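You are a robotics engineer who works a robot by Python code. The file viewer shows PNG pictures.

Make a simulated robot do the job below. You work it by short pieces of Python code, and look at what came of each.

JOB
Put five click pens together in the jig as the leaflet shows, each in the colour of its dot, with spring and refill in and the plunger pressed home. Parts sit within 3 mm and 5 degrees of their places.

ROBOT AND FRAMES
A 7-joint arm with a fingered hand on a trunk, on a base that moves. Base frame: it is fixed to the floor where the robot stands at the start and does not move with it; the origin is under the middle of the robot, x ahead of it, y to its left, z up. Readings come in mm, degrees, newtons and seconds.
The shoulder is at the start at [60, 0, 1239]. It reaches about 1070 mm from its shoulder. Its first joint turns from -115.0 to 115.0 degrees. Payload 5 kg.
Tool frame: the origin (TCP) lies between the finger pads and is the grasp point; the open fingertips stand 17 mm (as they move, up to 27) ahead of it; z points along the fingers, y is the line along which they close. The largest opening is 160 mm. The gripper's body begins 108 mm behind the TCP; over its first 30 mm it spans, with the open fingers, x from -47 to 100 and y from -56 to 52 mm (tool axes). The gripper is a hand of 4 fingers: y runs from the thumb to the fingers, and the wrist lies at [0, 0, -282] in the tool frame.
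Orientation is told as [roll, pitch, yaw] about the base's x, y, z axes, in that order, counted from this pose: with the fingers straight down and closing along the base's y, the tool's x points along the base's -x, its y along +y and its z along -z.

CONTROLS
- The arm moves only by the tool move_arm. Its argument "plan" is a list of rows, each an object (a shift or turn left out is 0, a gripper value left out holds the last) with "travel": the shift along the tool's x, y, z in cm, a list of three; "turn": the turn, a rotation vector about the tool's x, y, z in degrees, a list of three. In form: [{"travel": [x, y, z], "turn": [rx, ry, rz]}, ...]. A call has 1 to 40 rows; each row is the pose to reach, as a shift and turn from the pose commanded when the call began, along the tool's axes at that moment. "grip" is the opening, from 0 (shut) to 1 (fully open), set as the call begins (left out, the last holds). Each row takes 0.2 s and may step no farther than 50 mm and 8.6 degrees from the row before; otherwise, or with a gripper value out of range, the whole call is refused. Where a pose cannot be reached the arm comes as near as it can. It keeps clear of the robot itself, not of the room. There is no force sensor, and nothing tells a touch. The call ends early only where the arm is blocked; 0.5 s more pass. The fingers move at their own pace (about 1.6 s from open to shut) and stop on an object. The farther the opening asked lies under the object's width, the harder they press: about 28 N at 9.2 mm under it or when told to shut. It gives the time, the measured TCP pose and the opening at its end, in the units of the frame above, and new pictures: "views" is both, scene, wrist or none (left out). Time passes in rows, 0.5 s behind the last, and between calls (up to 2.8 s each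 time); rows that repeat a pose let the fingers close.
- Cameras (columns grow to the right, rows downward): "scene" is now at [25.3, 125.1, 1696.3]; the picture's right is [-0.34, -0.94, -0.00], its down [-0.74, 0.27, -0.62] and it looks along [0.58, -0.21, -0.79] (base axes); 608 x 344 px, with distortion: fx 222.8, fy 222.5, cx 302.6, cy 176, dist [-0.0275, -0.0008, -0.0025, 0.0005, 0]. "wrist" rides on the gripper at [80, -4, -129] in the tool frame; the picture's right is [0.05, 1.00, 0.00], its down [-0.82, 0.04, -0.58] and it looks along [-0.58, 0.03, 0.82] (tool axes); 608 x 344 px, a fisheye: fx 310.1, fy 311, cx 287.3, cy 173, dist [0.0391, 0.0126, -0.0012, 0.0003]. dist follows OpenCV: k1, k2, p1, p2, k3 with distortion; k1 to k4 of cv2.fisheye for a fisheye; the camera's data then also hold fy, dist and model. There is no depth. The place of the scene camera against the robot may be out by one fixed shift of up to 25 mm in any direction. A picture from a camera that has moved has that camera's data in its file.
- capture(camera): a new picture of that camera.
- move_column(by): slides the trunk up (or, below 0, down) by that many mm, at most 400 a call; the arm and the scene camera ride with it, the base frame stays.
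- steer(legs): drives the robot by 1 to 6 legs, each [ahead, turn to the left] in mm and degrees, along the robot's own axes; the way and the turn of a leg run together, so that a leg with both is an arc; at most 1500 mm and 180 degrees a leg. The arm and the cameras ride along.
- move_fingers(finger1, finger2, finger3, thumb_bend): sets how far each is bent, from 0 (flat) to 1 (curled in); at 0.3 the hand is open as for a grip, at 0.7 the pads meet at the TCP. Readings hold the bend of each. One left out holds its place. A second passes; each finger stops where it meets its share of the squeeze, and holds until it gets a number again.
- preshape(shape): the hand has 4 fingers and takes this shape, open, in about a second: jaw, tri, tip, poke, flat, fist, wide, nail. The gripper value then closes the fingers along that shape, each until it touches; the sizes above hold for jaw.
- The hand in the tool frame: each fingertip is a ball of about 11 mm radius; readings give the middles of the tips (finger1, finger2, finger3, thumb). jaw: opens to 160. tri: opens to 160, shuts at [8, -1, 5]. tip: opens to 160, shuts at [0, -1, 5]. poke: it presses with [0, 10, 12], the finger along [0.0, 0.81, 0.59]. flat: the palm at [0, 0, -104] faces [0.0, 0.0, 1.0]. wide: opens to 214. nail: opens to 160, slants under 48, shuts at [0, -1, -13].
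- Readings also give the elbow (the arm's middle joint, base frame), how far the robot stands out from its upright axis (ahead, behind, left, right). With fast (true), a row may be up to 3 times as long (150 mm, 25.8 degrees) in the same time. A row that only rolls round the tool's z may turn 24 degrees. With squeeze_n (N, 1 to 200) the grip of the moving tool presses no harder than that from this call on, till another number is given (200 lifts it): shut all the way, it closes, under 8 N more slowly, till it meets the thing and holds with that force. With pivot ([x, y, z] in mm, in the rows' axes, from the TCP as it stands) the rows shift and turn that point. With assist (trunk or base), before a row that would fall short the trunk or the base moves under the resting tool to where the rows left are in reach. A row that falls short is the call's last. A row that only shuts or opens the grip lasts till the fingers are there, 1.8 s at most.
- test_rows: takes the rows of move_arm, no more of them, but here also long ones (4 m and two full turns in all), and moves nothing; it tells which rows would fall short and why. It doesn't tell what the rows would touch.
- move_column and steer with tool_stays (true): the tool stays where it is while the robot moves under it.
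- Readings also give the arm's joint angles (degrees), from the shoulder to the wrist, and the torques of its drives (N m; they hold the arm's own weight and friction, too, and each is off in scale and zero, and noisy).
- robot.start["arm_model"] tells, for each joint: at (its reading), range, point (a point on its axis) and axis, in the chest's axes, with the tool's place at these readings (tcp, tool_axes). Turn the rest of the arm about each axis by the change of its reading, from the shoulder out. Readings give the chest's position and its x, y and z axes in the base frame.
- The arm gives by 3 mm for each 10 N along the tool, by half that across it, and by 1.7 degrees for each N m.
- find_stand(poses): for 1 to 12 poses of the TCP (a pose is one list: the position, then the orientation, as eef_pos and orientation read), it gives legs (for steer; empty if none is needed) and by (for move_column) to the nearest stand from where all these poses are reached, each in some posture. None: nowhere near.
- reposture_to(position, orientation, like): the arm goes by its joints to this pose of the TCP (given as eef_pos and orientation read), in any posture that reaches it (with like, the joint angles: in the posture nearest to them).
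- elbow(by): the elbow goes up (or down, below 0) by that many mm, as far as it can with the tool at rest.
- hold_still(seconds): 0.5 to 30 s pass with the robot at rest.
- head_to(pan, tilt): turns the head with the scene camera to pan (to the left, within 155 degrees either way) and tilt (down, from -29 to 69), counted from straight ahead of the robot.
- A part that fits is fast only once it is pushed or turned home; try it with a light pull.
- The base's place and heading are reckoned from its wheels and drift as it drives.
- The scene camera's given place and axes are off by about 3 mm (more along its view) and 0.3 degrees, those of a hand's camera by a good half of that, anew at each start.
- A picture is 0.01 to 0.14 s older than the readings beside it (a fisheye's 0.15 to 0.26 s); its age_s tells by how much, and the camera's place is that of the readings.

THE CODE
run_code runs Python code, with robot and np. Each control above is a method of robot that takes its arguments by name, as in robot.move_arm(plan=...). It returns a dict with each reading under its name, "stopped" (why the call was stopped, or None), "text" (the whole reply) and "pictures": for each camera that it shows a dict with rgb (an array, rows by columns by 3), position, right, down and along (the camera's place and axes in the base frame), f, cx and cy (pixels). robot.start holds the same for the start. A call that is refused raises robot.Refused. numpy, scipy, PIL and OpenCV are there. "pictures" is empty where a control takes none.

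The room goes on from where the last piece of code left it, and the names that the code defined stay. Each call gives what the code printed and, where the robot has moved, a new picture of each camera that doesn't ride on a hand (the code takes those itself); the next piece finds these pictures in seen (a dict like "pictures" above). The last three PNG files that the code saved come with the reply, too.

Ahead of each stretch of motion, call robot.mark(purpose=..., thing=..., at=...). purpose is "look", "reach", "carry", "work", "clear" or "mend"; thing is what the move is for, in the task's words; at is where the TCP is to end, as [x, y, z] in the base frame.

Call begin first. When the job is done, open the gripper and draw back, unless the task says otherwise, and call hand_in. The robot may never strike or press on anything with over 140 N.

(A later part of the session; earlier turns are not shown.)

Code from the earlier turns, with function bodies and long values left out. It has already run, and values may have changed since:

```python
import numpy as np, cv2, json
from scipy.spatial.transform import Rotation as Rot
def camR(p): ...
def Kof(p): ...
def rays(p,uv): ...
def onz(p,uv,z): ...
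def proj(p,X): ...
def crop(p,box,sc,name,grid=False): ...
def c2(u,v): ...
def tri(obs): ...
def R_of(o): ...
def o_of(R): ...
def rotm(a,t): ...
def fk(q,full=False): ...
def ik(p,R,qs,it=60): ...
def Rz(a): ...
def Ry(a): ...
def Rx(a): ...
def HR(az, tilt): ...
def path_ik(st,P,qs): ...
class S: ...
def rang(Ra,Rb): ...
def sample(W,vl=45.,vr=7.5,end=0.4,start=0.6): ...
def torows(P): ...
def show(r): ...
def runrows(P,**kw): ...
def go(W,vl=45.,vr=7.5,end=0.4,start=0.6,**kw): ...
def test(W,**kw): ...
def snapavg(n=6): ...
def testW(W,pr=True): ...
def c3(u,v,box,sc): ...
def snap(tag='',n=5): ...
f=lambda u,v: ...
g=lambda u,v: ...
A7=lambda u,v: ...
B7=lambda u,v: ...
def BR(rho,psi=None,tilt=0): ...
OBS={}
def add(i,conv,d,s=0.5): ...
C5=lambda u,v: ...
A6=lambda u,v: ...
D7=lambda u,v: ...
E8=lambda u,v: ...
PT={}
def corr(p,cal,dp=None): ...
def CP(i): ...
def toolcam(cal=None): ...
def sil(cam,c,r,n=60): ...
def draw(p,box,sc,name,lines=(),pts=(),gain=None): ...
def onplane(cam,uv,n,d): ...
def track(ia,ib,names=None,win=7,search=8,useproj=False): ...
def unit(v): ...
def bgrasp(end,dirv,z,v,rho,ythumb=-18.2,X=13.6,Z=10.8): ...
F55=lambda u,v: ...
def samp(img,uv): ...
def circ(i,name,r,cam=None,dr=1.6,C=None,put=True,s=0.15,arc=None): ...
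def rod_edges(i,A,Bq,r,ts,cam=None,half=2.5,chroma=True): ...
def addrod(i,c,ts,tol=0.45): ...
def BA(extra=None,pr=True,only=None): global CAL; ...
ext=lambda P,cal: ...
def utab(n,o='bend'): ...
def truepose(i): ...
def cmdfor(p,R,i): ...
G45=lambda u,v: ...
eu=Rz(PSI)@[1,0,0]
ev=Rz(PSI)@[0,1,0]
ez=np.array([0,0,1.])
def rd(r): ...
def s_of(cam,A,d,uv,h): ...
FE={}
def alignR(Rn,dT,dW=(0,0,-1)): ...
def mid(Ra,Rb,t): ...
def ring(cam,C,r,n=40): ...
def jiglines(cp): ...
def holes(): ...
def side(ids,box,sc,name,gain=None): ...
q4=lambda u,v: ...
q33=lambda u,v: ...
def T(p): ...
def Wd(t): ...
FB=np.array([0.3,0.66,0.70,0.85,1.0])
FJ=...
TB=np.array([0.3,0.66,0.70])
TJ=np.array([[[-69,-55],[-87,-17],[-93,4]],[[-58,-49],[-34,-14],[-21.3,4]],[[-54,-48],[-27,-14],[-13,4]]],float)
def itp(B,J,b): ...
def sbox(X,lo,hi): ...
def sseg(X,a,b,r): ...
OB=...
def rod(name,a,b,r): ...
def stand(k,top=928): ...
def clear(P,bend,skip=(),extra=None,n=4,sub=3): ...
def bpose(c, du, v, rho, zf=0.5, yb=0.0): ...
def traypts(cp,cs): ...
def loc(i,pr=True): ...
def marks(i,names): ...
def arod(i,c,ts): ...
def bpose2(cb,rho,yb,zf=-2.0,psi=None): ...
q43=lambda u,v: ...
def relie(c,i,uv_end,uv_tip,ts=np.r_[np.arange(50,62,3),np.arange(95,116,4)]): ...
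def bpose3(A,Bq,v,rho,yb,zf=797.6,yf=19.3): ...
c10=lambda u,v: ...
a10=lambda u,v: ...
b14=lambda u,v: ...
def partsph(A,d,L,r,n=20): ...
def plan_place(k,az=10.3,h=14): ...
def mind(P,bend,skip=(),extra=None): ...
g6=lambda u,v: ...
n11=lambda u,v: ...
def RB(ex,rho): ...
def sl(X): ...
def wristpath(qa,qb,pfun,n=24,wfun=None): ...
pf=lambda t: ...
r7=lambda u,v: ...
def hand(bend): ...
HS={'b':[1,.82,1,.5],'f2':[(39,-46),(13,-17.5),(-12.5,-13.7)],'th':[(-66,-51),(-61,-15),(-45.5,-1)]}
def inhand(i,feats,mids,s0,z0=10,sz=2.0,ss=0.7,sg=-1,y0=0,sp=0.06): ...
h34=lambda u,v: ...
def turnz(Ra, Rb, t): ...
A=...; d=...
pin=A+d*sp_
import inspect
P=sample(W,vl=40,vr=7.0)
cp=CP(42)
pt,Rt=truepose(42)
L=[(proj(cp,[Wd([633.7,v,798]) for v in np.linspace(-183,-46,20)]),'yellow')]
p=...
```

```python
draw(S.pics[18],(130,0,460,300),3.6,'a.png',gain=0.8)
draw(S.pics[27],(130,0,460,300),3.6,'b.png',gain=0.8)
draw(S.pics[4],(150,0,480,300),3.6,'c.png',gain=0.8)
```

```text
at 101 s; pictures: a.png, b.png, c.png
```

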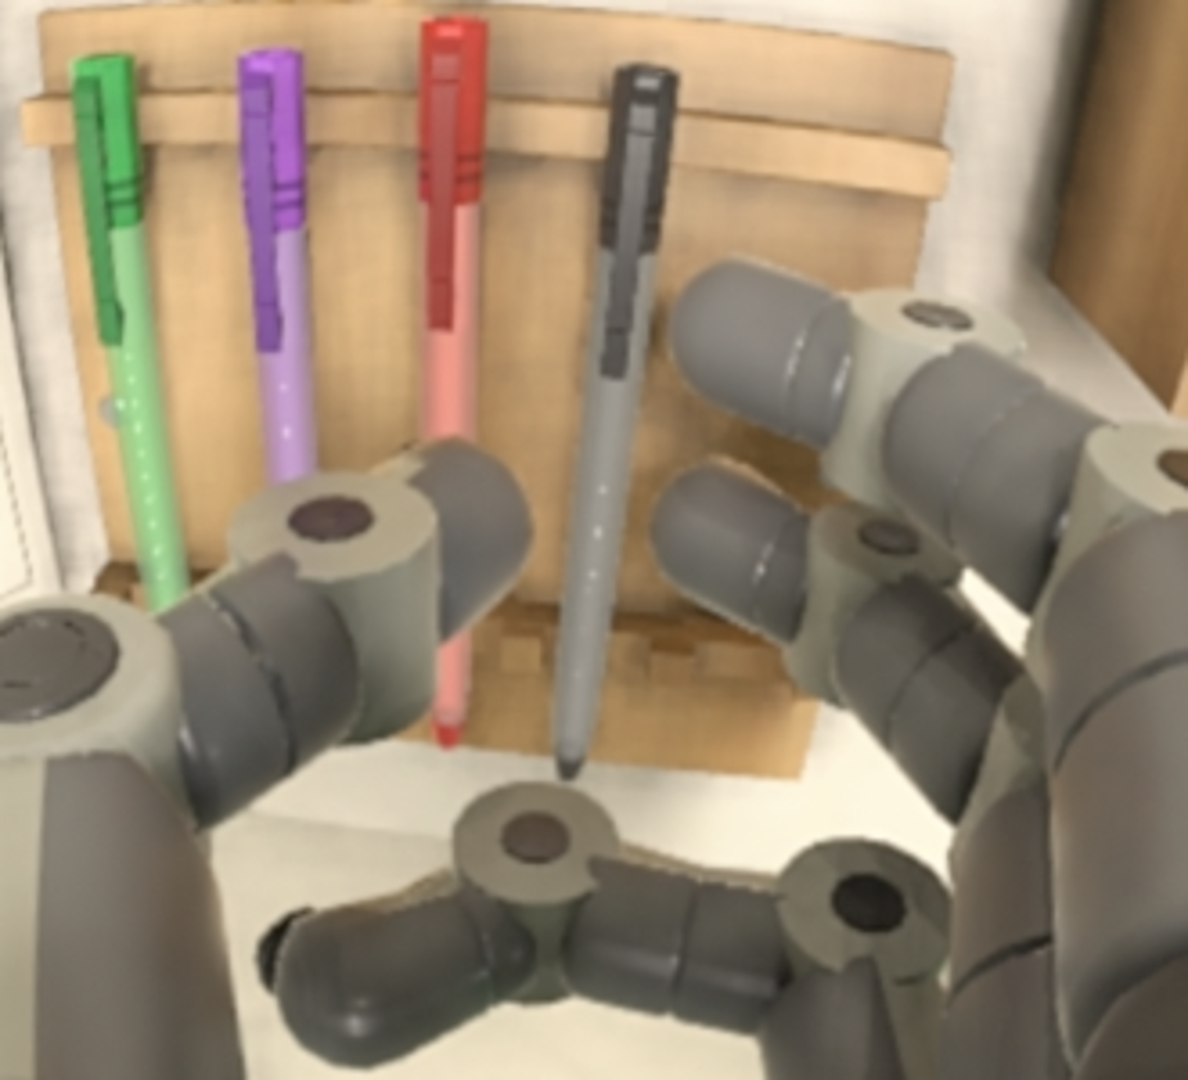

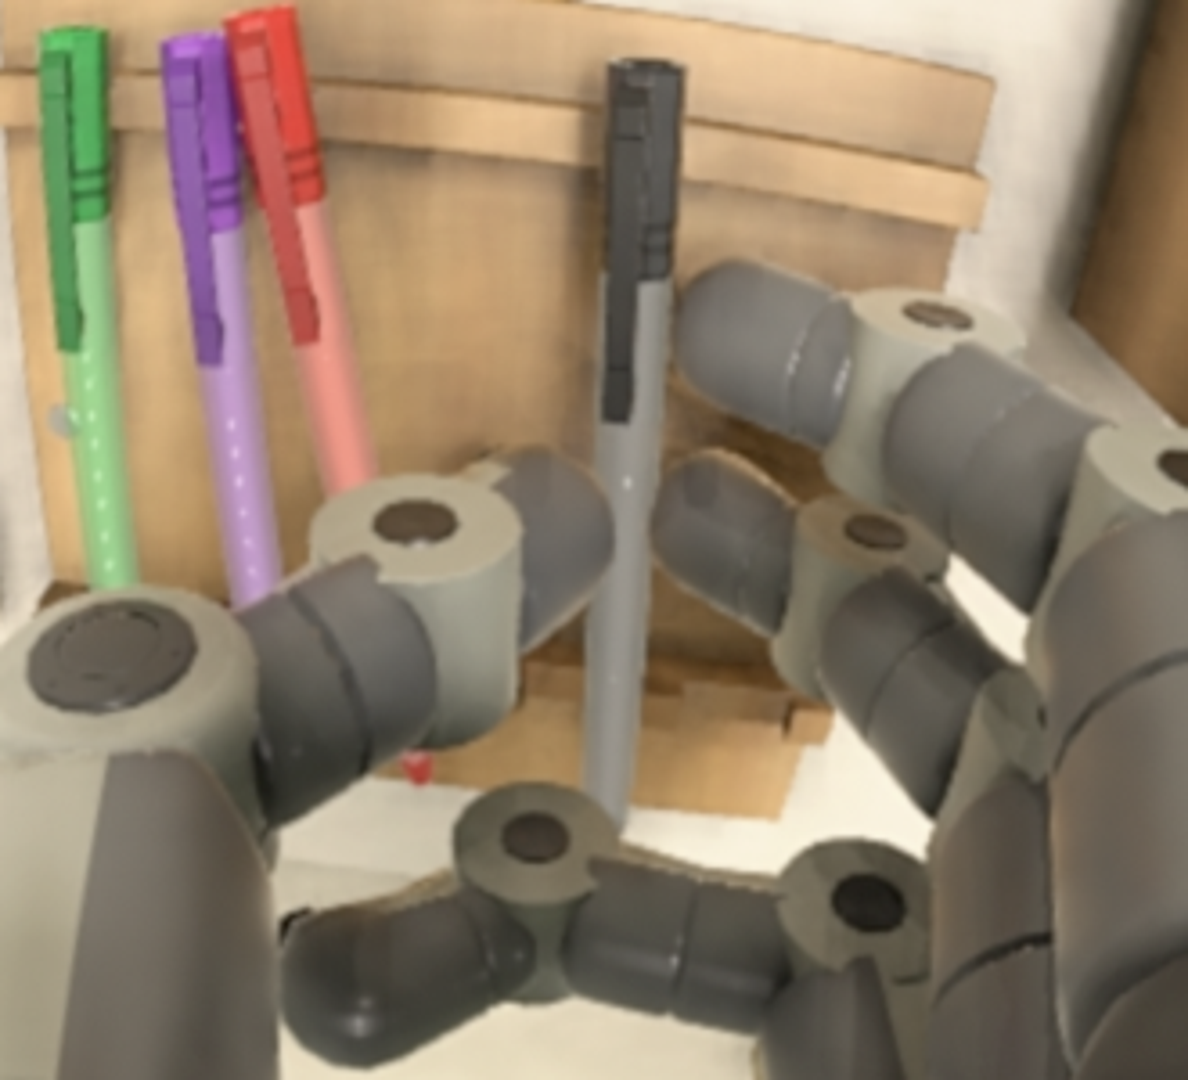

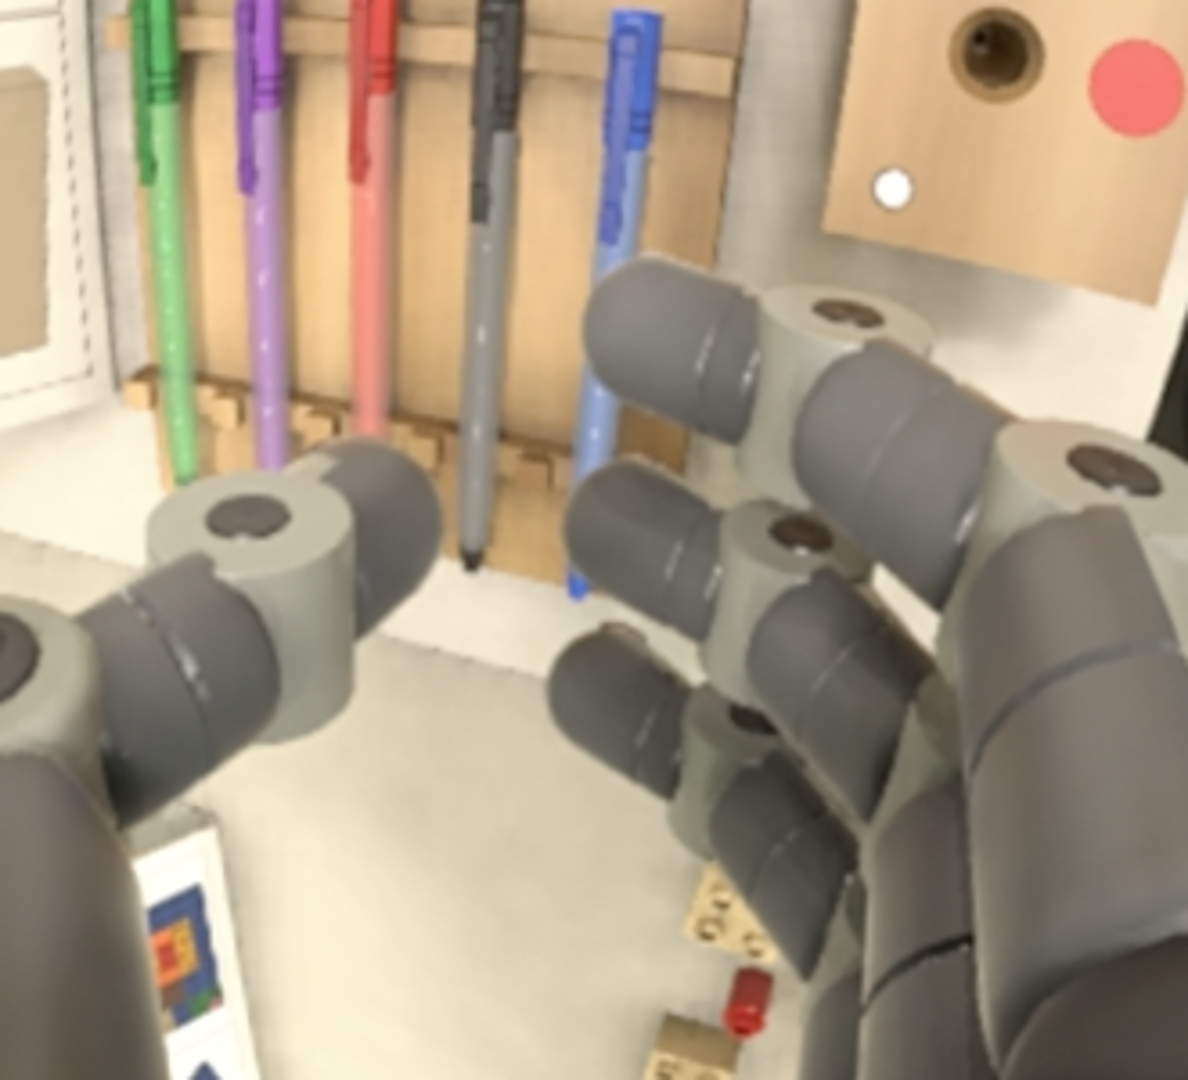

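```python
print(S.pics[7]['q'],S.pics[13]['q'],[ (j['range']) for j in robot.start['arm_model']['joints']] if 'joints' in robot.start['arm_model'] else robot.start['arm_model'])
pl=S.p+ez*(-18.4)+ev*4+eu*1.0
robot.mark(purpose='mend',thing='black barrel',at=[float(x) for x in pl])
rd(go([(pl,S.R)],vl=9,end=0.4,start=0.8))
rd(robot.move_fingers(thumb_bend=0.455))
p=snap('black laid');crop(p,(0,0,608,344),2,'w.png')
```

```text
[2.9, 54.0, 2.1, 106.2, 13.9, 6.3, 150.9] [24.1, 74.4, -14.1, 118.2, 10.2, -133.7, 148.3] {'at': [75.52, 35.92, -19.47, 87.07, -6.07, 69.61, 152.51], 'range': [[-112.0, 112.0], [-18.0, 155.0], [-147.0, 147.0], [2.0, 147.0], [-164.0, 164.0], [-164.0, 164.0], [-172.0, 172.0]], 'point': [[60.0, 0.2, -99.9], [60.0, 0.2, 0.1], [77.0, -65.7, 94.1], [111.6, -252.1, 291.5], [102.0, -379.8, 260.4], [68.8, -607.2, 123.8], [68.8, -607.2, 53.8]], 'axis': [[0.0, -0.0002, -1.0], [0.9682, 0.2501, 0.0], [0.1467, -0.5679, 0.8099], [0.9804, -0.0256, -0.1956], [-0.1241, -0.8506, -0.5109], [0.7681, -0.3994, -0.5005], [-0.0008, -0.0005, -1.0]], 'slides': [False, False, False, False, False, False, False], 'tcp': [68.6, -607.4, -157.9], 'tool_axes': [[-1.0, -0.0007, 0.0008], [-0.0007, 1.0, -0.0005], [-0.0008, -0.0005, -1.0]]}
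t 102.1 stop None pos [661.8, 24.4, 791.2] ori [-10.1, -2.5, -79.3] w 43.7 q [16.9, 73.9, 34.9, 73.5, -65.4, 67.8, 1.3] chest 1240.0
   err [-3.5 -0.3 -1.1] [ 0.04  0.1  -0.17]
t 102.1 stop None pos [661.8, 24.4, 791.2] ori [-10.1, -2.5, -79.3] w 43.7 q [16.9, 73.9, 34.9, 73.5, -65.4, 67.8, 1.3] chest 1240.0
   err [-3.5 -0.3 -1.1] [ 0.04  0.1  -0.17]
   tips [[30.5, -24.7, -52.1], [0.1, -11.0, -13.0], [-30.1, -24.8, -52.1], [-0.7, -37.6, -3.9]] [1.0, 0.81, 1.0, 0.47] tq [-1.03, -28.21, 7.74, -5.7, 0.39, 0.11, 0.18]
t 103.2 stop None pos [662.9, 25.1, 791.7] ori [-10.1, -2.5, -79.3] w 48.8 q [16.8, 73.9, 34.9, 73.4, -65.4, 67.8, 1.5] chest 1240.0
   err [-2.4  0.4 -0.6] [ 0.04  0.1  -0.17]
   tips [[30.5, -24.7, -52.1], [-0.3, -12.2, -14.6], [-30.1, -24.8, -52.1], [-0.5, -50.2, -2.1]] [1.0, 0.82, 1.0, 0.43] tq [0.82, -30.32, 7.59, -6.97, 0.03, 0.21, 0.11]
pic 43 black laid
at 103 s; pictures: scene, w.png
```

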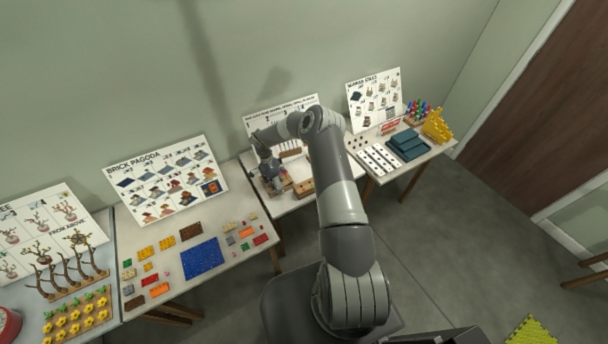

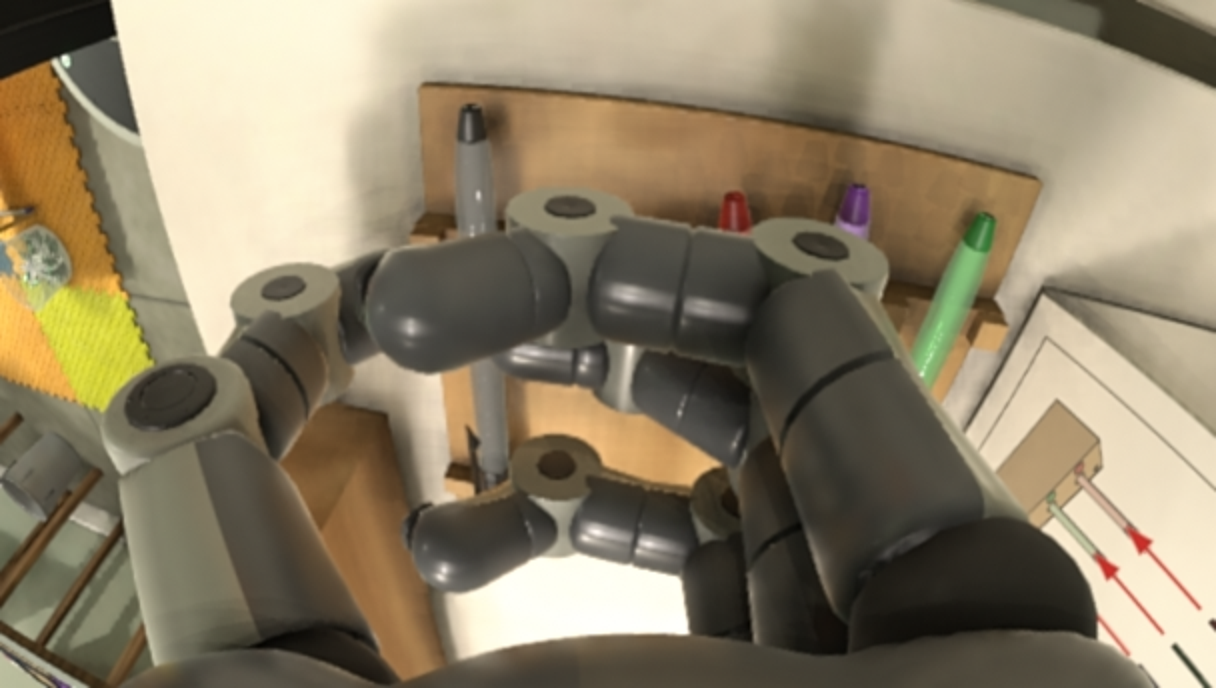

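```python
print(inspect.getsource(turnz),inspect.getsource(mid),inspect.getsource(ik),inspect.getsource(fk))
print(FB,FJ,TB,TJ)
print(S.last['text'])
cp=CP(43)
for uv in [(235.5,53),(245,232)]: print(T(onz(cp,[uv],798.0)))
```

```text
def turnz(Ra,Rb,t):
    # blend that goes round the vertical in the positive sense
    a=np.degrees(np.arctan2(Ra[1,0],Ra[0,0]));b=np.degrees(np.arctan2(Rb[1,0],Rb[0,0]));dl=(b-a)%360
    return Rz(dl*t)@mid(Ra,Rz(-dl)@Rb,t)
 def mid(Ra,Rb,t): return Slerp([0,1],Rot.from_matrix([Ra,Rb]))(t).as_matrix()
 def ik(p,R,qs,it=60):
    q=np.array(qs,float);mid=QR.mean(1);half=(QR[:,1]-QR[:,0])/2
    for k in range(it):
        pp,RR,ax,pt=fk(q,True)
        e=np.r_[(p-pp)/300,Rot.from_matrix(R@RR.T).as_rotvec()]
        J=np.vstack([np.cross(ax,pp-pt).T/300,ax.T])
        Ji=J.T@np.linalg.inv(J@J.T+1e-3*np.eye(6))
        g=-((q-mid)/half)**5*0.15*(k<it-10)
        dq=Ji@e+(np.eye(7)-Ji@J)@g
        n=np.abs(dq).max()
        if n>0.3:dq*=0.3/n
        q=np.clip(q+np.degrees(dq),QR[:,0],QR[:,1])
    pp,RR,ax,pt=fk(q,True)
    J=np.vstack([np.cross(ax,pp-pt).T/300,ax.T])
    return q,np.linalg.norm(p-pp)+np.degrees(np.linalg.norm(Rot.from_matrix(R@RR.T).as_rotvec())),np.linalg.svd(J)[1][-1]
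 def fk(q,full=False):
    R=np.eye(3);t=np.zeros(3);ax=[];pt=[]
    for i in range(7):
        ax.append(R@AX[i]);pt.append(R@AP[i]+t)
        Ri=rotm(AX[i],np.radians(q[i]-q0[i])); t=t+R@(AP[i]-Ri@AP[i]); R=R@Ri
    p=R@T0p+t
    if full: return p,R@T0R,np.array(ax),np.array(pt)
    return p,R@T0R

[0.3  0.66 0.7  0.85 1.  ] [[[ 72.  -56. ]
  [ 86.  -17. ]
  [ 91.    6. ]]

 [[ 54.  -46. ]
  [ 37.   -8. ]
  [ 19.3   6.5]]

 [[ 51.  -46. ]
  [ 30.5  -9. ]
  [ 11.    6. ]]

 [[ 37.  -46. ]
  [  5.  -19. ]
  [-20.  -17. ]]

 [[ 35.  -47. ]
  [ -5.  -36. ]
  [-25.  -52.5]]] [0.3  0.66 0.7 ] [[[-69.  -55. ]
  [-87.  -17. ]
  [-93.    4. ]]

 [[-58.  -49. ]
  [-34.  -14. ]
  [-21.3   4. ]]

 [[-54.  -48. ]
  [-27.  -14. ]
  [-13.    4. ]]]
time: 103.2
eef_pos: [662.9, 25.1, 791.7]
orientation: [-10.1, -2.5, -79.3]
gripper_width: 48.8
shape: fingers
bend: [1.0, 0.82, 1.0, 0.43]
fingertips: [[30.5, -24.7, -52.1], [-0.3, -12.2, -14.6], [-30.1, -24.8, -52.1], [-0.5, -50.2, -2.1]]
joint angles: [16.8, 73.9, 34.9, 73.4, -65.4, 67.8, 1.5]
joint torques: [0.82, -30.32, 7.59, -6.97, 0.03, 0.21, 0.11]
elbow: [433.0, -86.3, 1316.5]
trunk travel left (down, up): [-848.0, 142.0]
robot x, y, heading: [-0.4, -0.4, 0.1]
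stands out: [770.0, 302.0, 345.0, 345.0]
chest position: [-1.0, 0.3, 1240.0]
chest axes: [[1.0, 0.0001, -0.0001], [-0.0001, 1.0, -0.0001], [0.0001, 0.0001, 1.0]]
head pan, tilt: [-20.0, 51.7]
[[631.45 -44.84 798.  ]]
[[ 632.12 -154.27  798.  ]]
at 103 s; pictures: none, as the robot has not moved
```

```python
def simq(P,q=None,sub=3):
    q=np.array(S.last['joint angles'] if q is None else q,float);ch=np.array(S.last['chest position']);out=[]
    pp,RR=fk(q);e0=S.p-(pp+ch);dR=S.R@RR.T
    PP=[(S.p,S.R)]+list(P)
    for (pa,Ra),(pb,Rb) in zip(PP[:-1],PP[1:]):
        for t in np.arange(1,sub+1)/sub:
            p=pa*(1-t)+pb*t-e0-ch;R=dR.T@mid(Ra,Rb,t)
            for k in range(6):
                pp,RR,ax,pt=fk(q,True);e=np.r_[(p-pp)/300,Rot.from_matrix(R@RR.T).as_rotvec()]
                J=np.vstack([np.cross(ax,pp-pt).T/300,ax.T]);q=q+np.degrees(J.T@np.linalg.solve(J@J.T+1e-4*np.eye(6),e))
        out.append(q.copy())
    return np.array(out)
np.set_printoptions(precision=1,suppress=True,linewidth=160)
NEST=np.array([0,-23.6,-3.2])
Rg=RB(-ev,10);cg=Wd([632,-112,798]);pg=cg-Rg@NEST-S.off
def turnn(Ra,Rb,t):
    a=np.degrees(np.arctan2(Ra[1,0],Ra[0,0]));b=np.degrees(np.arctan2(Rb[1,0],Rb[0,0]));dl=(b-a)%360-360
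    return Rz(dl*t)@mid(Ra,Rz(-dl)@Rb,t)
for tz in (turnz,turnn):
    c0=S.p+S.R@NEST
    W=[(S.p+ez*14,S.R)]
    for t in (0.1,0.3,0.5,0.7,0.9,1.0):
        R=tz(S.R,Rg,t);c=c0*(1-t)+(cg-S.off)*t+ez*(24+30*np.sin(np.pi*t));W.append((c-R@NEST,R))
    P=sample(W,vl=30,vr=8.2);print(len(P));print(simq(P)[[0,5,10,15,20,-1]]);testW(W);clear(P,HS,n=5)
```

```text
24
[[  17.2   71.6   35.5   75.   -65.4   68.9   -0.3]
 [  17.3   67.    37.5   83.3  -73.1   66.3  -28.8]
 [  20.2   62.8   39.3   94.2  -80.7   58.8  -55.4]
 [  25.2   60.6   40.2  103.2  -87.8   49.   -84. ]
 [  31.7   61.7   40.6  106.9  -90.7   39.8 -120.8]
 [  34.7   63.5   41.2  106.2  -89.2   37.4 -141.3]]
every row is in reach
24 rows; nearest: [(9.5, 'jig', 'f1mid', 23), (9.8, 'lier', 'f2mid', 0), (14.4, 'tray', 'thtip', 0), (17.3, 'table', 'thtip', 0), (22.2, 'liep', 'f2mid', 0)]
24
[[ 17.5  71.7  35.5  74.7 -64.6  69.    2.3]
 [ 22.8  68.5  35.3  77.1 -54.8  66.   33.9]
 [ 27.6  63.2  33.1  86.4 -44.1  53.   71.7]
 [ 25.7  56.7  25.7  97.5 -32.1  34.1 112.9]
 [ 12.5  52.6  11.1 105.1 -16.1  17.3 153. ]
 [  4.3  52.6   3.7 106.2  -7.5  13.3 168.4]]
every row is in reach
24 rows; nearest: [(9.5, 'jig', 'f1mid', 23), (9.9, 'lier', 'f2mid', 0), (14.5, 'tray', 'thtip', 0), (17.4, 'table', 'thtip', 0), (22.2, 'liep', 'f2mid', 0)]
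at 103 s; pictures: scene
```

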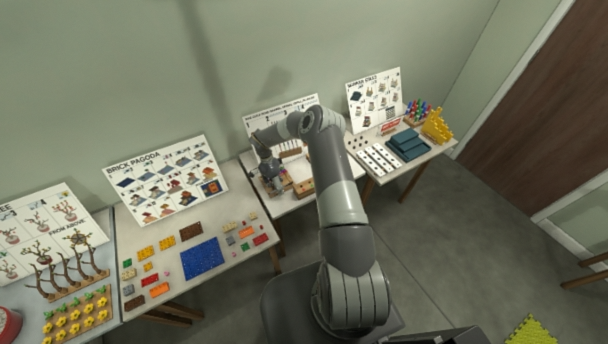

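```python
for rho in (5,10,15):
    for v in (-116,-112,-108):
        Rg=RB(-ev,rho);cg=Wd([632,v,798]);pg=cg-Rg@NEST-S.off
        C,N=hand(HS);X=T(pg+S.off+C[:,:3]@Rg.T)
        print(rho,v,{k:round(float((OB[k](X)-C[:,3]).min()),1) for k in ('jig','tray','lier')})
print(OB['tray'](np.array([[650,-120,800.]])))
for i in (37,38,39,40,41): print(i,S.pics[i]['tips'],S.pics[i]['eef'],S.pics[i]['cmd'][0])
side([39,40,41],(150,30,330,270),2.4,'a.png')
```

```text
5 -116 {'jig': -2.0, 'tray': 4.5, 'lier': 17.8}
5 -112 {'jig': 2.0, 'tray': 4.5, 'lier': 17.5}
5 -108 {'jig': 6.0, 'tray': 4.5, 'lier': 17.2}
10 -116 {'jig': -2.0, 'tray': 5.8, 'lier': 20.7}
10 -112 {'jig': 2.0, 'tray': 5.8, 'lier': 20.4}
10 -108 {'jig': 6.0, 'tray': 5.8, 'lier': 20.0}
15 -116 {'jig': -2.2, 'tray': 7.0, 'lier': 23.8}
15 -112 {'jig': 1.8, 'tray': 7.0, 'lier': 23.4}
15 -108 {'jig': 5.8, 'tray': 7.0, 'lier': 23.1}
[15.6]
37 [[30.5, -24.7, -52.1], [-0.3, -11.9, -14.2], [-30.1, -24.8, -52.1], [0.7, -39.3, -5.5]] [ 707.9 -333.6  807. ] [ 710.1 -334.3  806.5]
38 [[30.5, -24.7, -52.1], [-0.3, -11.9, -14.2], [-30.1, -24.8, -52.1], [0.0, -48.7, -1.5]] [ 707.9 -333.6  807. ] [ 710.1 -334.3  806.5]
39 [[30.5, -24.7, -52.1], [-0.3, -11.9, -14.2], [-30.1, -24.8, -52.1], [-0.1, -44.0, -4.1]] [ 707.6 -333.7  782.4] [ 709.2 -334.6  782.9]
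40 [[30.5, -24.7, -52.1], [-0.7, -10.9, -13.5], [-30.1, -24.8, -52.1], [0.3, -39.7, -3.9]] [ 707.4 -332.9  781.8] [ 709.2 -334.6  782.9]
41 [[30.5, -24.7, -52.1], [0.1, -11.0, -13.0], [-30.1, -24.8, -52.1], [-0.7, -37.6, -3.9]] [ 707.4 -332.7  793.3] [ 709.2 -334.6  792.9]
at 103 s; pictures: a.png
```

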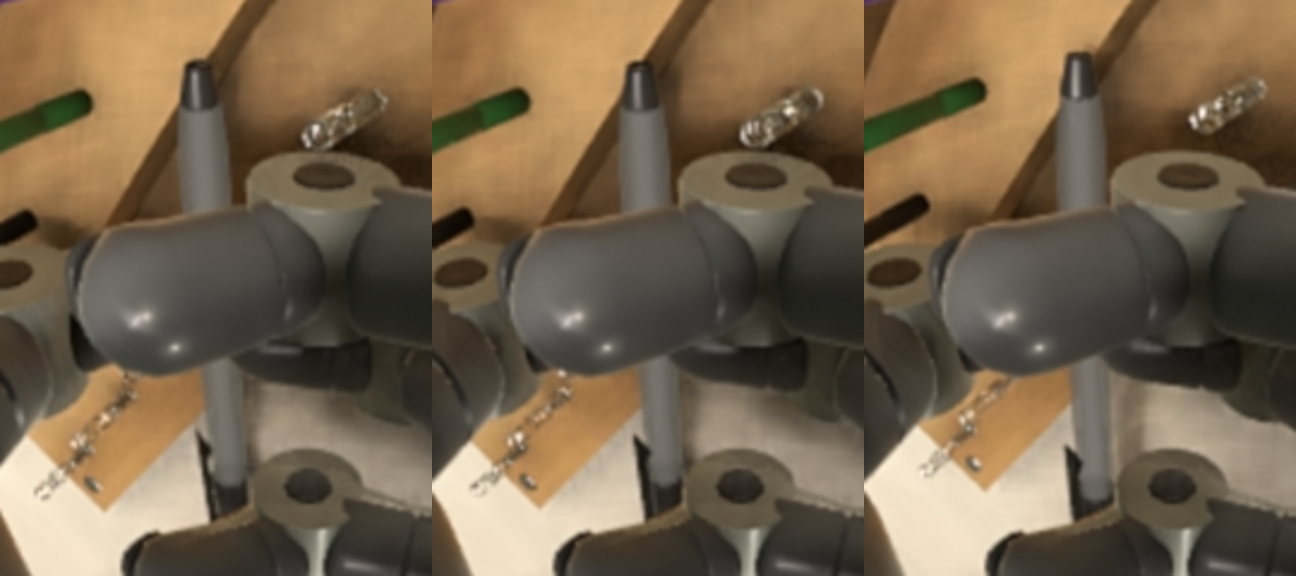

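```python
Rg=RB(-ev,10);cg=Wd([631.8,-110,798]);pg=cg-Rg@NEST-S.off
c0=S.p+S.R@NEST
W=[(S.p+ez*14,S.R)]
for t in (0.1,0.3,0.5,0.7,0.9,1.0):
    R=turnn(S.R,Rg,t);c=c0*(1-t)+(cg-S.off)*t+ez*(22+30*np.sin(np.pi*t));W.append((c-R@NEST,R))
P=sample(W,vl=30,vr=8.2);clear(P,HS,n=4);assert mind(P,HS)>3
robot.mark(purpose='mend',thing='black barrel',at=[float(x) for x in pg])
rd(runrows(P));rd(robot.hold_still(seconds=0.5))
p=snap('hover black 2');i=len(S.pics)-1;cp=CP(i)
draw(cp,(0,0,608,344),2,'w.png',pts=[(proj(cp,PT[n]),'cyan') for n in ('trayFR','trayFL','jscrewL','jigBL','h0','d0','gclip','pclip')])
```

```text
24 rows; nearest: [(9.2, 'jig', 'f1mid', 22), (9.8, 'lier', 'f2mid', 0), (14.3, 'tray', 'thtip', 0), (17.2, 'table', 'thtip', 0)]
t 108.5 stop None pos [617.9, -0.3, 812.0] ori [-9.8, -0.3, 100.1] w 48.6 q [2.0, 52.8, 1.0, 106.1, 3.1, 13.4, 159.0] chest 1239.9
   err [-2.4 -0.2 -0.5] [ 0.3  0.2 -0.2]
t 108.5 stop None pos [617.9, -0.3, 812.0] ori [-9.8, -0.3, 100.1] w 48.6 q [2.0, 52.8, 1.0, 106.1, 3.1, 13.4, 159.0] chest 1239.9
   err [-2.4 -0.2 -0.5] [ 0.3  0.2 -0.2]
   tips [[30.5, -24.7, -52.1], [-0.3, -12.2, -14.6], [-30.1, -24.8, -52.1], [-0.2, -49.3, -2.3]] [1.0, 0.82, 1.0, 0.43] tq [0.15, -25.01, 0.03, -6.76, -0.09, -0.47, 0.17]
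t 109.0 stop None pos [617.8, -0.1, 811.7] ori [-9.8, -0.1, 100.3] w 48.6 q [1.9, 52.8, 1.0, 106.1, 3.0, 13.4, 159.0] chest 1239.9
   err [-2.5  0.  -0.8] [0.1 0.2 0. ]
   tips [[30.5, -24.7, -52.1], [-0.3, -12.2, -14.6], [-30.1, -24.8, -52.1], [-0.2, -49.3, -2.3]] [1.0, 0.82, 1.0, 0.43] tq [0.36, -25.06, 0.09, -6.49, -0.05, -0.43, -0.05]
pic 44 hover black 2
at 109 s; pictures: scene, w.png
```

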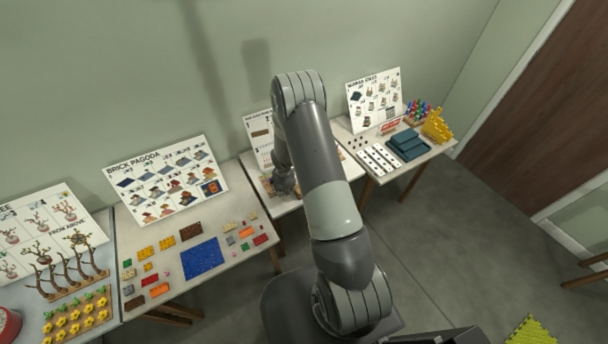

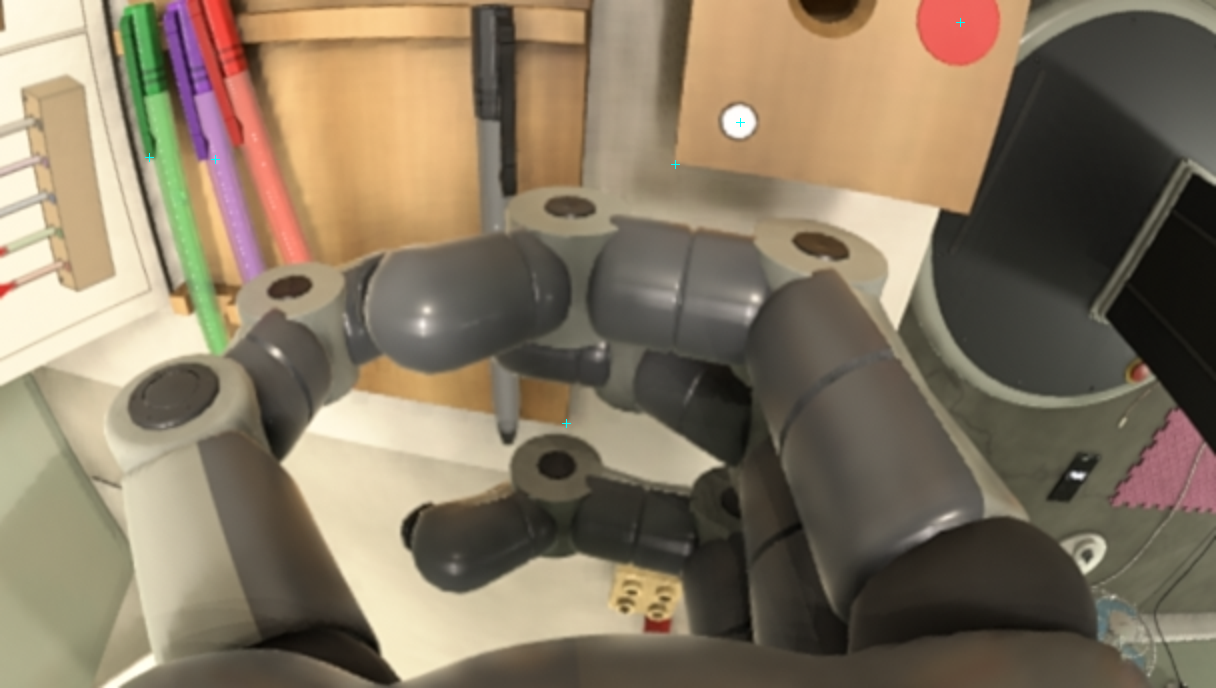

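```python
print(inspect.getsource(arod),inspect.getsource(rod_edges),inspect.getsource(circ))
marks(44,['d0']);OBS[(44,'jscrewL')]=(369.3,60.5,0.5);loc(44);cp=CP(44)
draw(cp,(215,0,295,230),5,'a.png',gain=0.8,lines=[(proj(cp,[Wd([631.8+du,v,798]) for v in np.linspace(-181,-45,20)]),'yellow') for du in (-4.3,4.3)])
```

```text
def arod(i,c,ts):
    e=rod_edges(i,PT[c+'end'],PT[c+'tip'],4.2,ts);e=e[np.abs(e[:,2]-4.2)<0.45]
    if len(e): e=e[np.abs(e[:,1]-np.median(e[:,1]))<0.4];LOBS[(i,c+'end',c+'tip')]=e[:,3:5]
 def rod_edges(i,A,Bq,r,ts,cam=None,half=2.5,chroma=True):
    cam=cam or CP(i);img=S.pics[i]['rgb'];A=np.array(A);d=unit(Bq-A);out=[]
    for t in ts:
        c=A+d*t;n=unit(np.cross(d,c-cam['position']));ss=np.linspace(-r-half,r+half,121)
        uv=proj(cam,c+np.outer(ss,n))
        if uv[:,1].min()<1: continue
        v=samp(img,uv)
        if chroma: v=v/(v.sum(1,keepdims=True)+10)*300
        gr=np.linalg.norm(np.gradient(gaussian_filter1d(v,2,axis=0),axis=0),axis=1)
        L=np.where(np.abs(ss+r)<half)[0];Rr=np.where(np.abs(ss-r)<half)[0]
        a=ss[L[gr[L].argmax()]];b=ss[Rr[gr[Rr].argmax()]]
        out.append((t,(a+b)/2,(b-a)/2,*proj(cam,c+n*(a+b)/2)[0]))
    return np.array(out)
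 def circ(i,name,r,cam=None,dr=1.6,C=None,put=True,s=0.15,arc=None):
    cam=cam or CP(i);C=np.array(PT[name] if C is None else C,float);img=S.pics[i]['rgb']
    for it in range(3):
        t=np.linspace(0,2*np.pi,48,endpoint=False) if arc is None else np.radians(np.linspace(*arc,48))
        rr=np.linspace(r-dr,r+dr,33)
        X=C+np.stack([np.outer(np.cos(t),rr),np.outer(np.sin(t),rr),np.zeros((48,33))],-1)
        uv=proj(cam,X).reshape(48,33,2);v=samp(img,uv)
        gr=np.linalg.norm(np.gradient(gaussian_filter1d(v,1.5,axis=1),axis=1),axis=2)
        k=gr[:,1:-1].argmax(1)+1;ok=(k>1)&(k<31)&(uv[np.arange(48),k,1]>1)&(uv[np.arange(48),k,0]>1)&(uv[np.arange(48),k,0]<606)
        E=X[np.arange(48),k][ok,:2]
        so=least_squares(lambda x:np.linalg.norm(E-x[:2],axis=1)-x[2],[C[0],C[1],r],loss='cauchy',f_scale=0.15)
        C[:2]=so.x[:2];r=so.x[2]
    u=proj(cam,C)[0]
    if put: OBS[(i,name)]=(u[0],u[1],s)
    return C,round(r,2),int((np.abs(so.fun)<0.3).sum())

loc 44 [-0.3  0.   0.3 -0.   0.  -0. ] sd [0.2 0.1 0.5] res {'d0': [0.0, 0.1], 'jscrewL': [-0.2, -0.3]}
at 109 s; pictures: a.png
```

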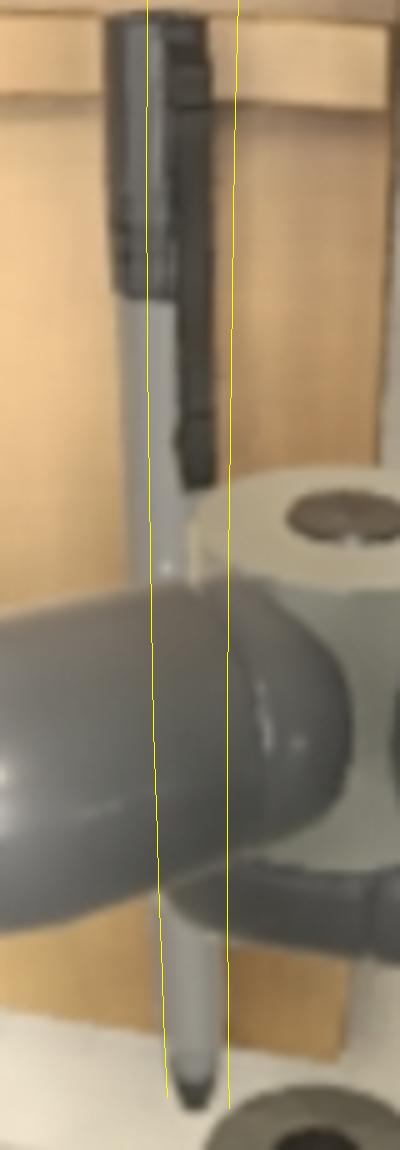

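```python
E0=Wd([635.0,-181,798.3]);E1=Wd([632.1,-45,798.0])
ex=unit((E0-E1)*[1,1,0]);cg=E0+unit(E1-E0)*70
Rg=RB(ex,10)
pt,Rt=truepose(44);S.off=pt-S.p;print(S.off)
pg,Rc=cmdfor(cg-Rg@NEST,Rg,44)
W=[(pg+ez*9-eu*2.5,Rc),(pg+ez*2-eu*1.8,Rc),(pg,Rc)]
P=sample(W,vl=8,end=0.4,start=0.8);clear(P,HS,n=3)
rd(runrows(P))
rd(robot.move_fingers(thumb_bend=0.515))
p=snap('black closed 3');side([44,len(S.pics)-1],(150,0,330,270),3,'a.png')
```

```text
[-1.9  0.2 -0.1]
4 rows; nearest: [(1.6, 'jig', 'f1prox', 2), (6.1, 'tray', 'thtip', 3), (9.0, 'table', 'thtip', 3)]
t 110.1 stop None pos [620.8, 0.1, 788.9] ori [-10.0, 0.1, 101.6] w 48.6 q [1.3, 55.8, 0.2, 104.5, 8.6, 11.6, 153.1] chest 1239.9
   err [-2.   0.8 -2.1] [ 0.1  0.3 -0.1]
t 110.1 stop None pos [620.8, 0.1, 788.9] ori [-10.0, 0.1, 101.6] w 48.6 q [1.3, 55.8, 0.2, 104.5, 8.6, 11.6, 153.1] chest 1239.9
   err [-2.   0.8 -2.1] [ 0.1  0.3 -0.1]
   tips [[30.5, -24.7, -52.1], [-0.3, -12.2, -14.6], [-30.1, -24.8, -52.1], [-0.2, -49.3, -2.3]] [1.0, 0.82, 1.0, 0.43] tq [0.71, -26.21, 0.32, -5.58, 0.07, -0.59, 0.28]
t 111.3 stop None pos [620.9, -1.1, 791.1] ori [-10.2, 0.0, 101.7] w 45.6 q [1.5, 55.7, 0.3, 104.6, 8.7, 11.3, 153.1] chest 1239.9
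   err [-1.9 -0.4  0.1] [0.2 0.1 0. ]
   tips [[30.5, -24.7, -52.1], [-0.3, -12.2, -14.6], [-30.1, -24.8, -52.1], [0.0, -40.1, -2.2]] [1.0, 0.82, 1.0, 0.44] tq [1.95, -23.59, 0.25, -5.11, -0.03, -0.19, 0.1]
pic 45 black closed 3
at 111 s; pictures: scene, a.png
```

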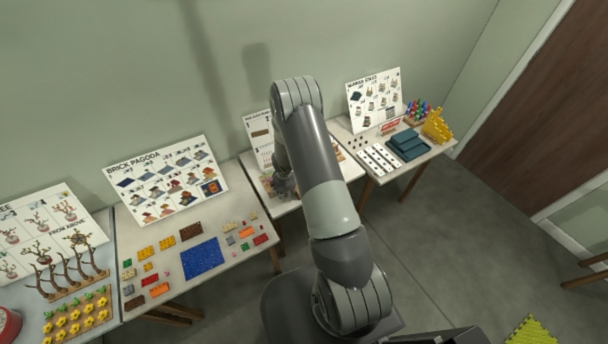

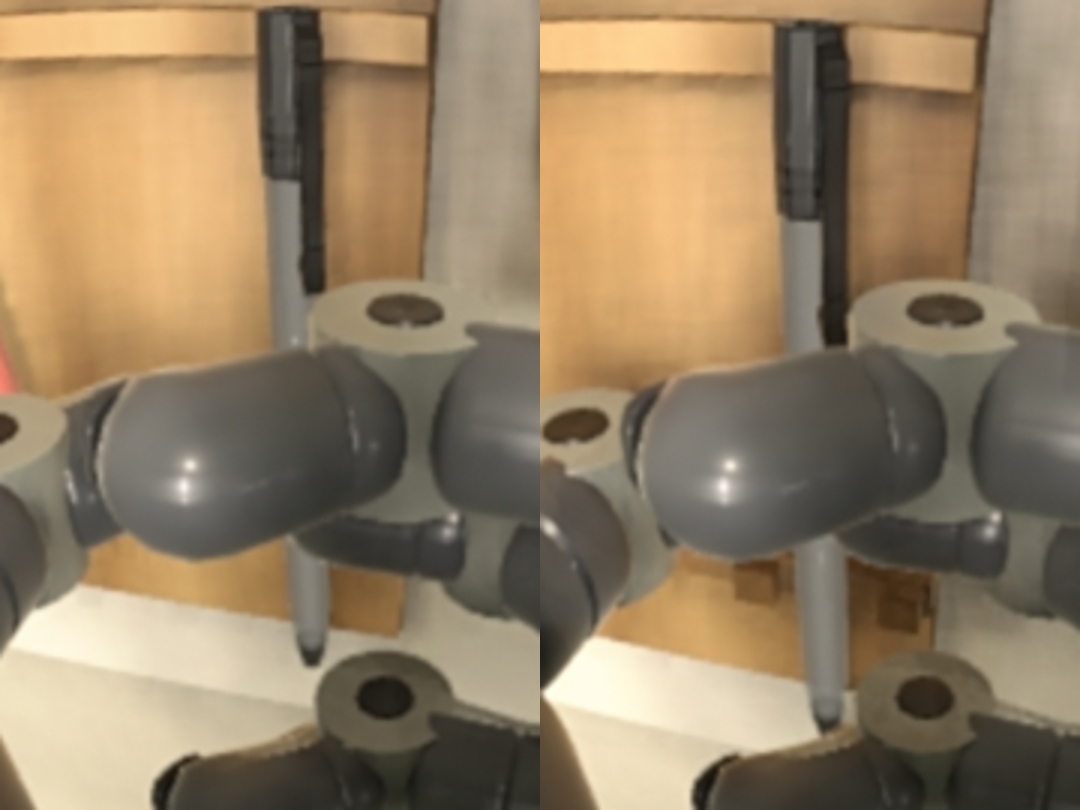

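```python
rd(robot.hold_still(seconds=1.0))
p=snap('black closed 3b');side([45,len(S.pics)-1],(150,0,330,270),3,'a.png')
```

```text
t 112.6 stop None pos [621.1, -1.1, 791.1] ori [-10.2, 0.0, 101.7] w 45.6 q [1.5, 55.7, 0.3, 104.6, 8.7, 11.4, 153.1] chest 1239.9
   err [-1.7 -0.4  0.1] [0.2 0.1 0. ]
   tips [[30.5, -24.7, -52.1], [-0.1, -11.6, -13.4], [-30.1, -24.8, -52.1], [0.0, -40.1, -2.2]] [1.0, 0.82, 1.0, 0.44] tq [1.21, -23.96, -0.57, -5.88, -0.02, -0.07, 0.08]
pic 46 black closed 3b
at 113 s; pictures: scene, a.png
```

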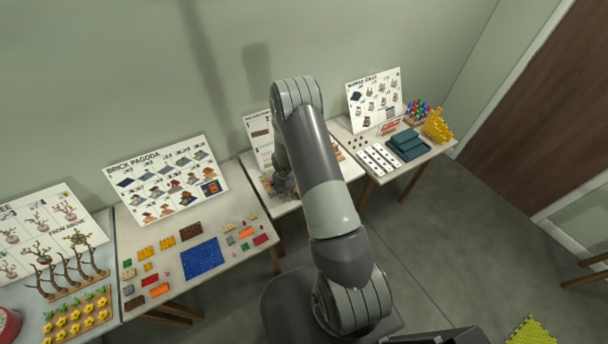

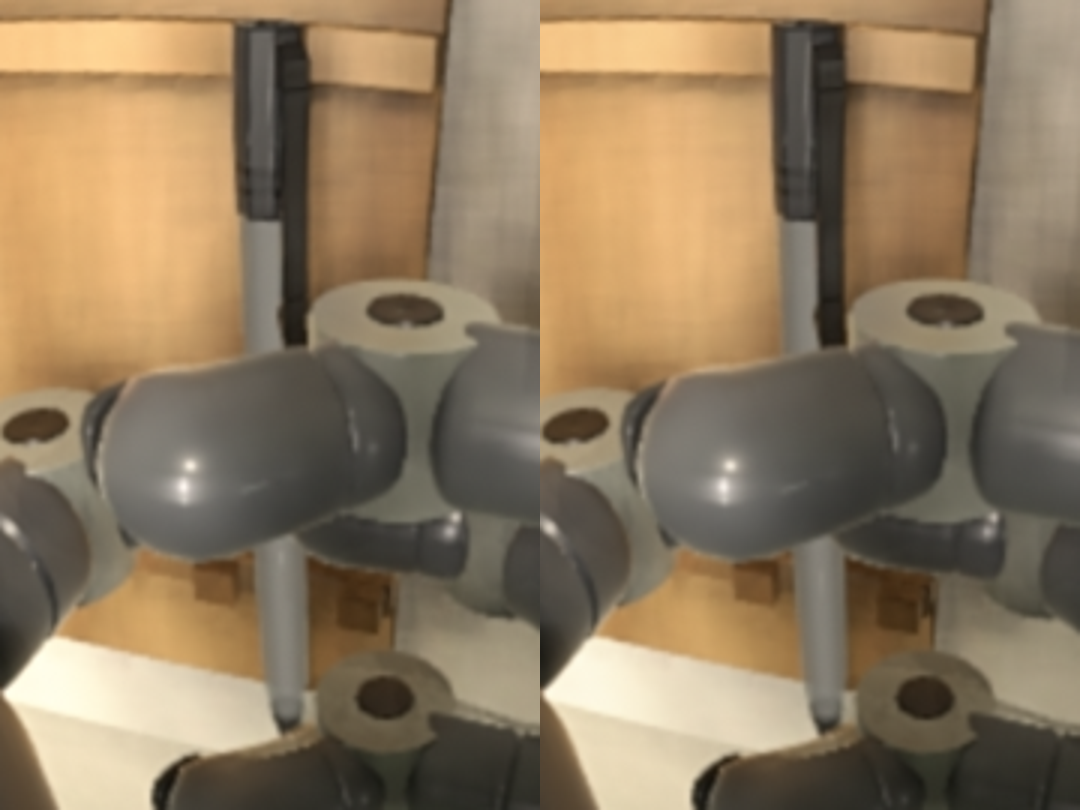

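```python
robot.mark(purpose='carry',thing='black barrel',at=[float(x) for x in PT['H4']+ez*45])
rd(go([(S.p+ez*14,S.R)],vl=7,end=0.8,start=0.6))
p=snap('black lifted 3');side([46,len(S.pics)-1],(150,0,330,270),3,'a.png')
```

```text
t 113.7 stop None pos [620.9, 0.9, 803.9] ori [-10.2, 0.0, 101.7] w 45.3 q [1.0, 54.0, -0.1, 105.3, 8.6, 12.9, 152.7] chest 1239.9
   err [-1.9  1.6 -1.1] [0.2 0.1 0. ]
t 113.7 stop None pos [620.9, 0.9, 803.9] ori [-10.2, 0.0, 101.7] w 45.3 q [1.0, 54.0, -0.1, 105.3, 8.6, 12.9, 152.7] chest 1239.9
   err [-1.9  1.6 -1.1] [0.2 0.1 0. ]
   tips [[30.5, -24.7, -52.1], [-0.6, -12.3, -13.2], [-30.1, -24.8, -52.1], [-0.3, -39.0, -2.1]] [1.0, 0.82, 1.0, 0.44] tq [-0.1, -26.01, -0.13, -6.6, -0.08, -0.28, 0.12]
pic 47 black lifted 3
at 114 s; pictures: scene, a.png
```

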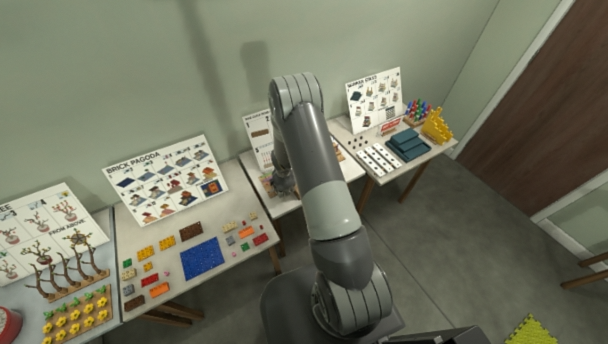

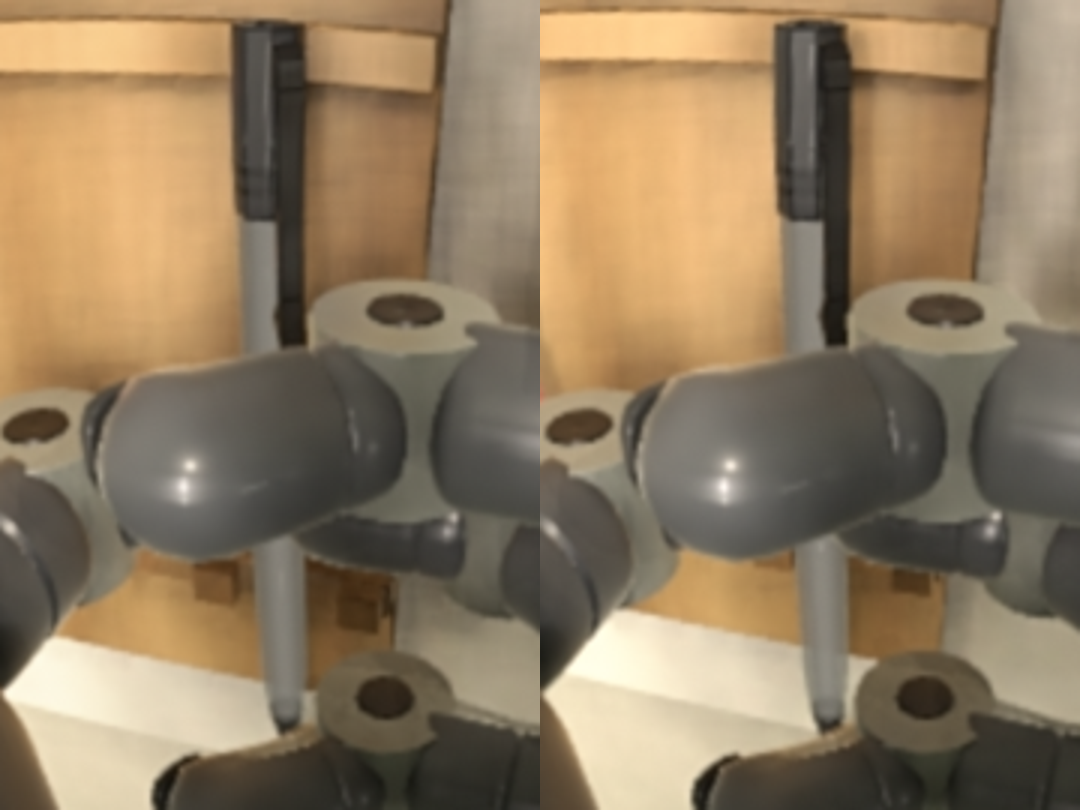

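```python
tc=toolcam()
def barrel_overlay(i,A,d,name='a.png',box=(205,0,285,255),sc=4.5):
    tc=toolcam();L=[]
    for s0,s1,r in ((0,27.2,5.1),(27.2,112,4.3)):
        for sg in (-1,1):
            L.append((np.array([proj(tc,A+d*s+sg*r*unit(np.cross(d,A+d*s-tc['position'])))[0] for s in np.linspace(s0,s1,12)]),'yellow'))
    n1=unit(np.cross(d,[0,0,1]));n2=np.cross(d,n1);th=np.linspace(0,2*np.pi,30)
    for s,r in ((0,5.1),(27.2,5.1),(125.85,3.1),(136.0,1.7)): L.append((proj(tc,A+d*s+r*(np.outer(np.cos(th),n1)+np.outer(np.sin(th),n2))),'cyan'))
    return draw(S.pics[i],box,sc,name,lines=L,gain=0.8)
pt,Rt=truepose(46)
A0=Rt.T@(E0-pt);d0=Rt.T@unit(E1-E0);print(A0,d0*100)
barrel_overlay(47,A0,d0)
```

```text
[ 70.1 -23.8  -2.6] [-100.     0.     0.3]
at 114 s; pictures: a.png
```

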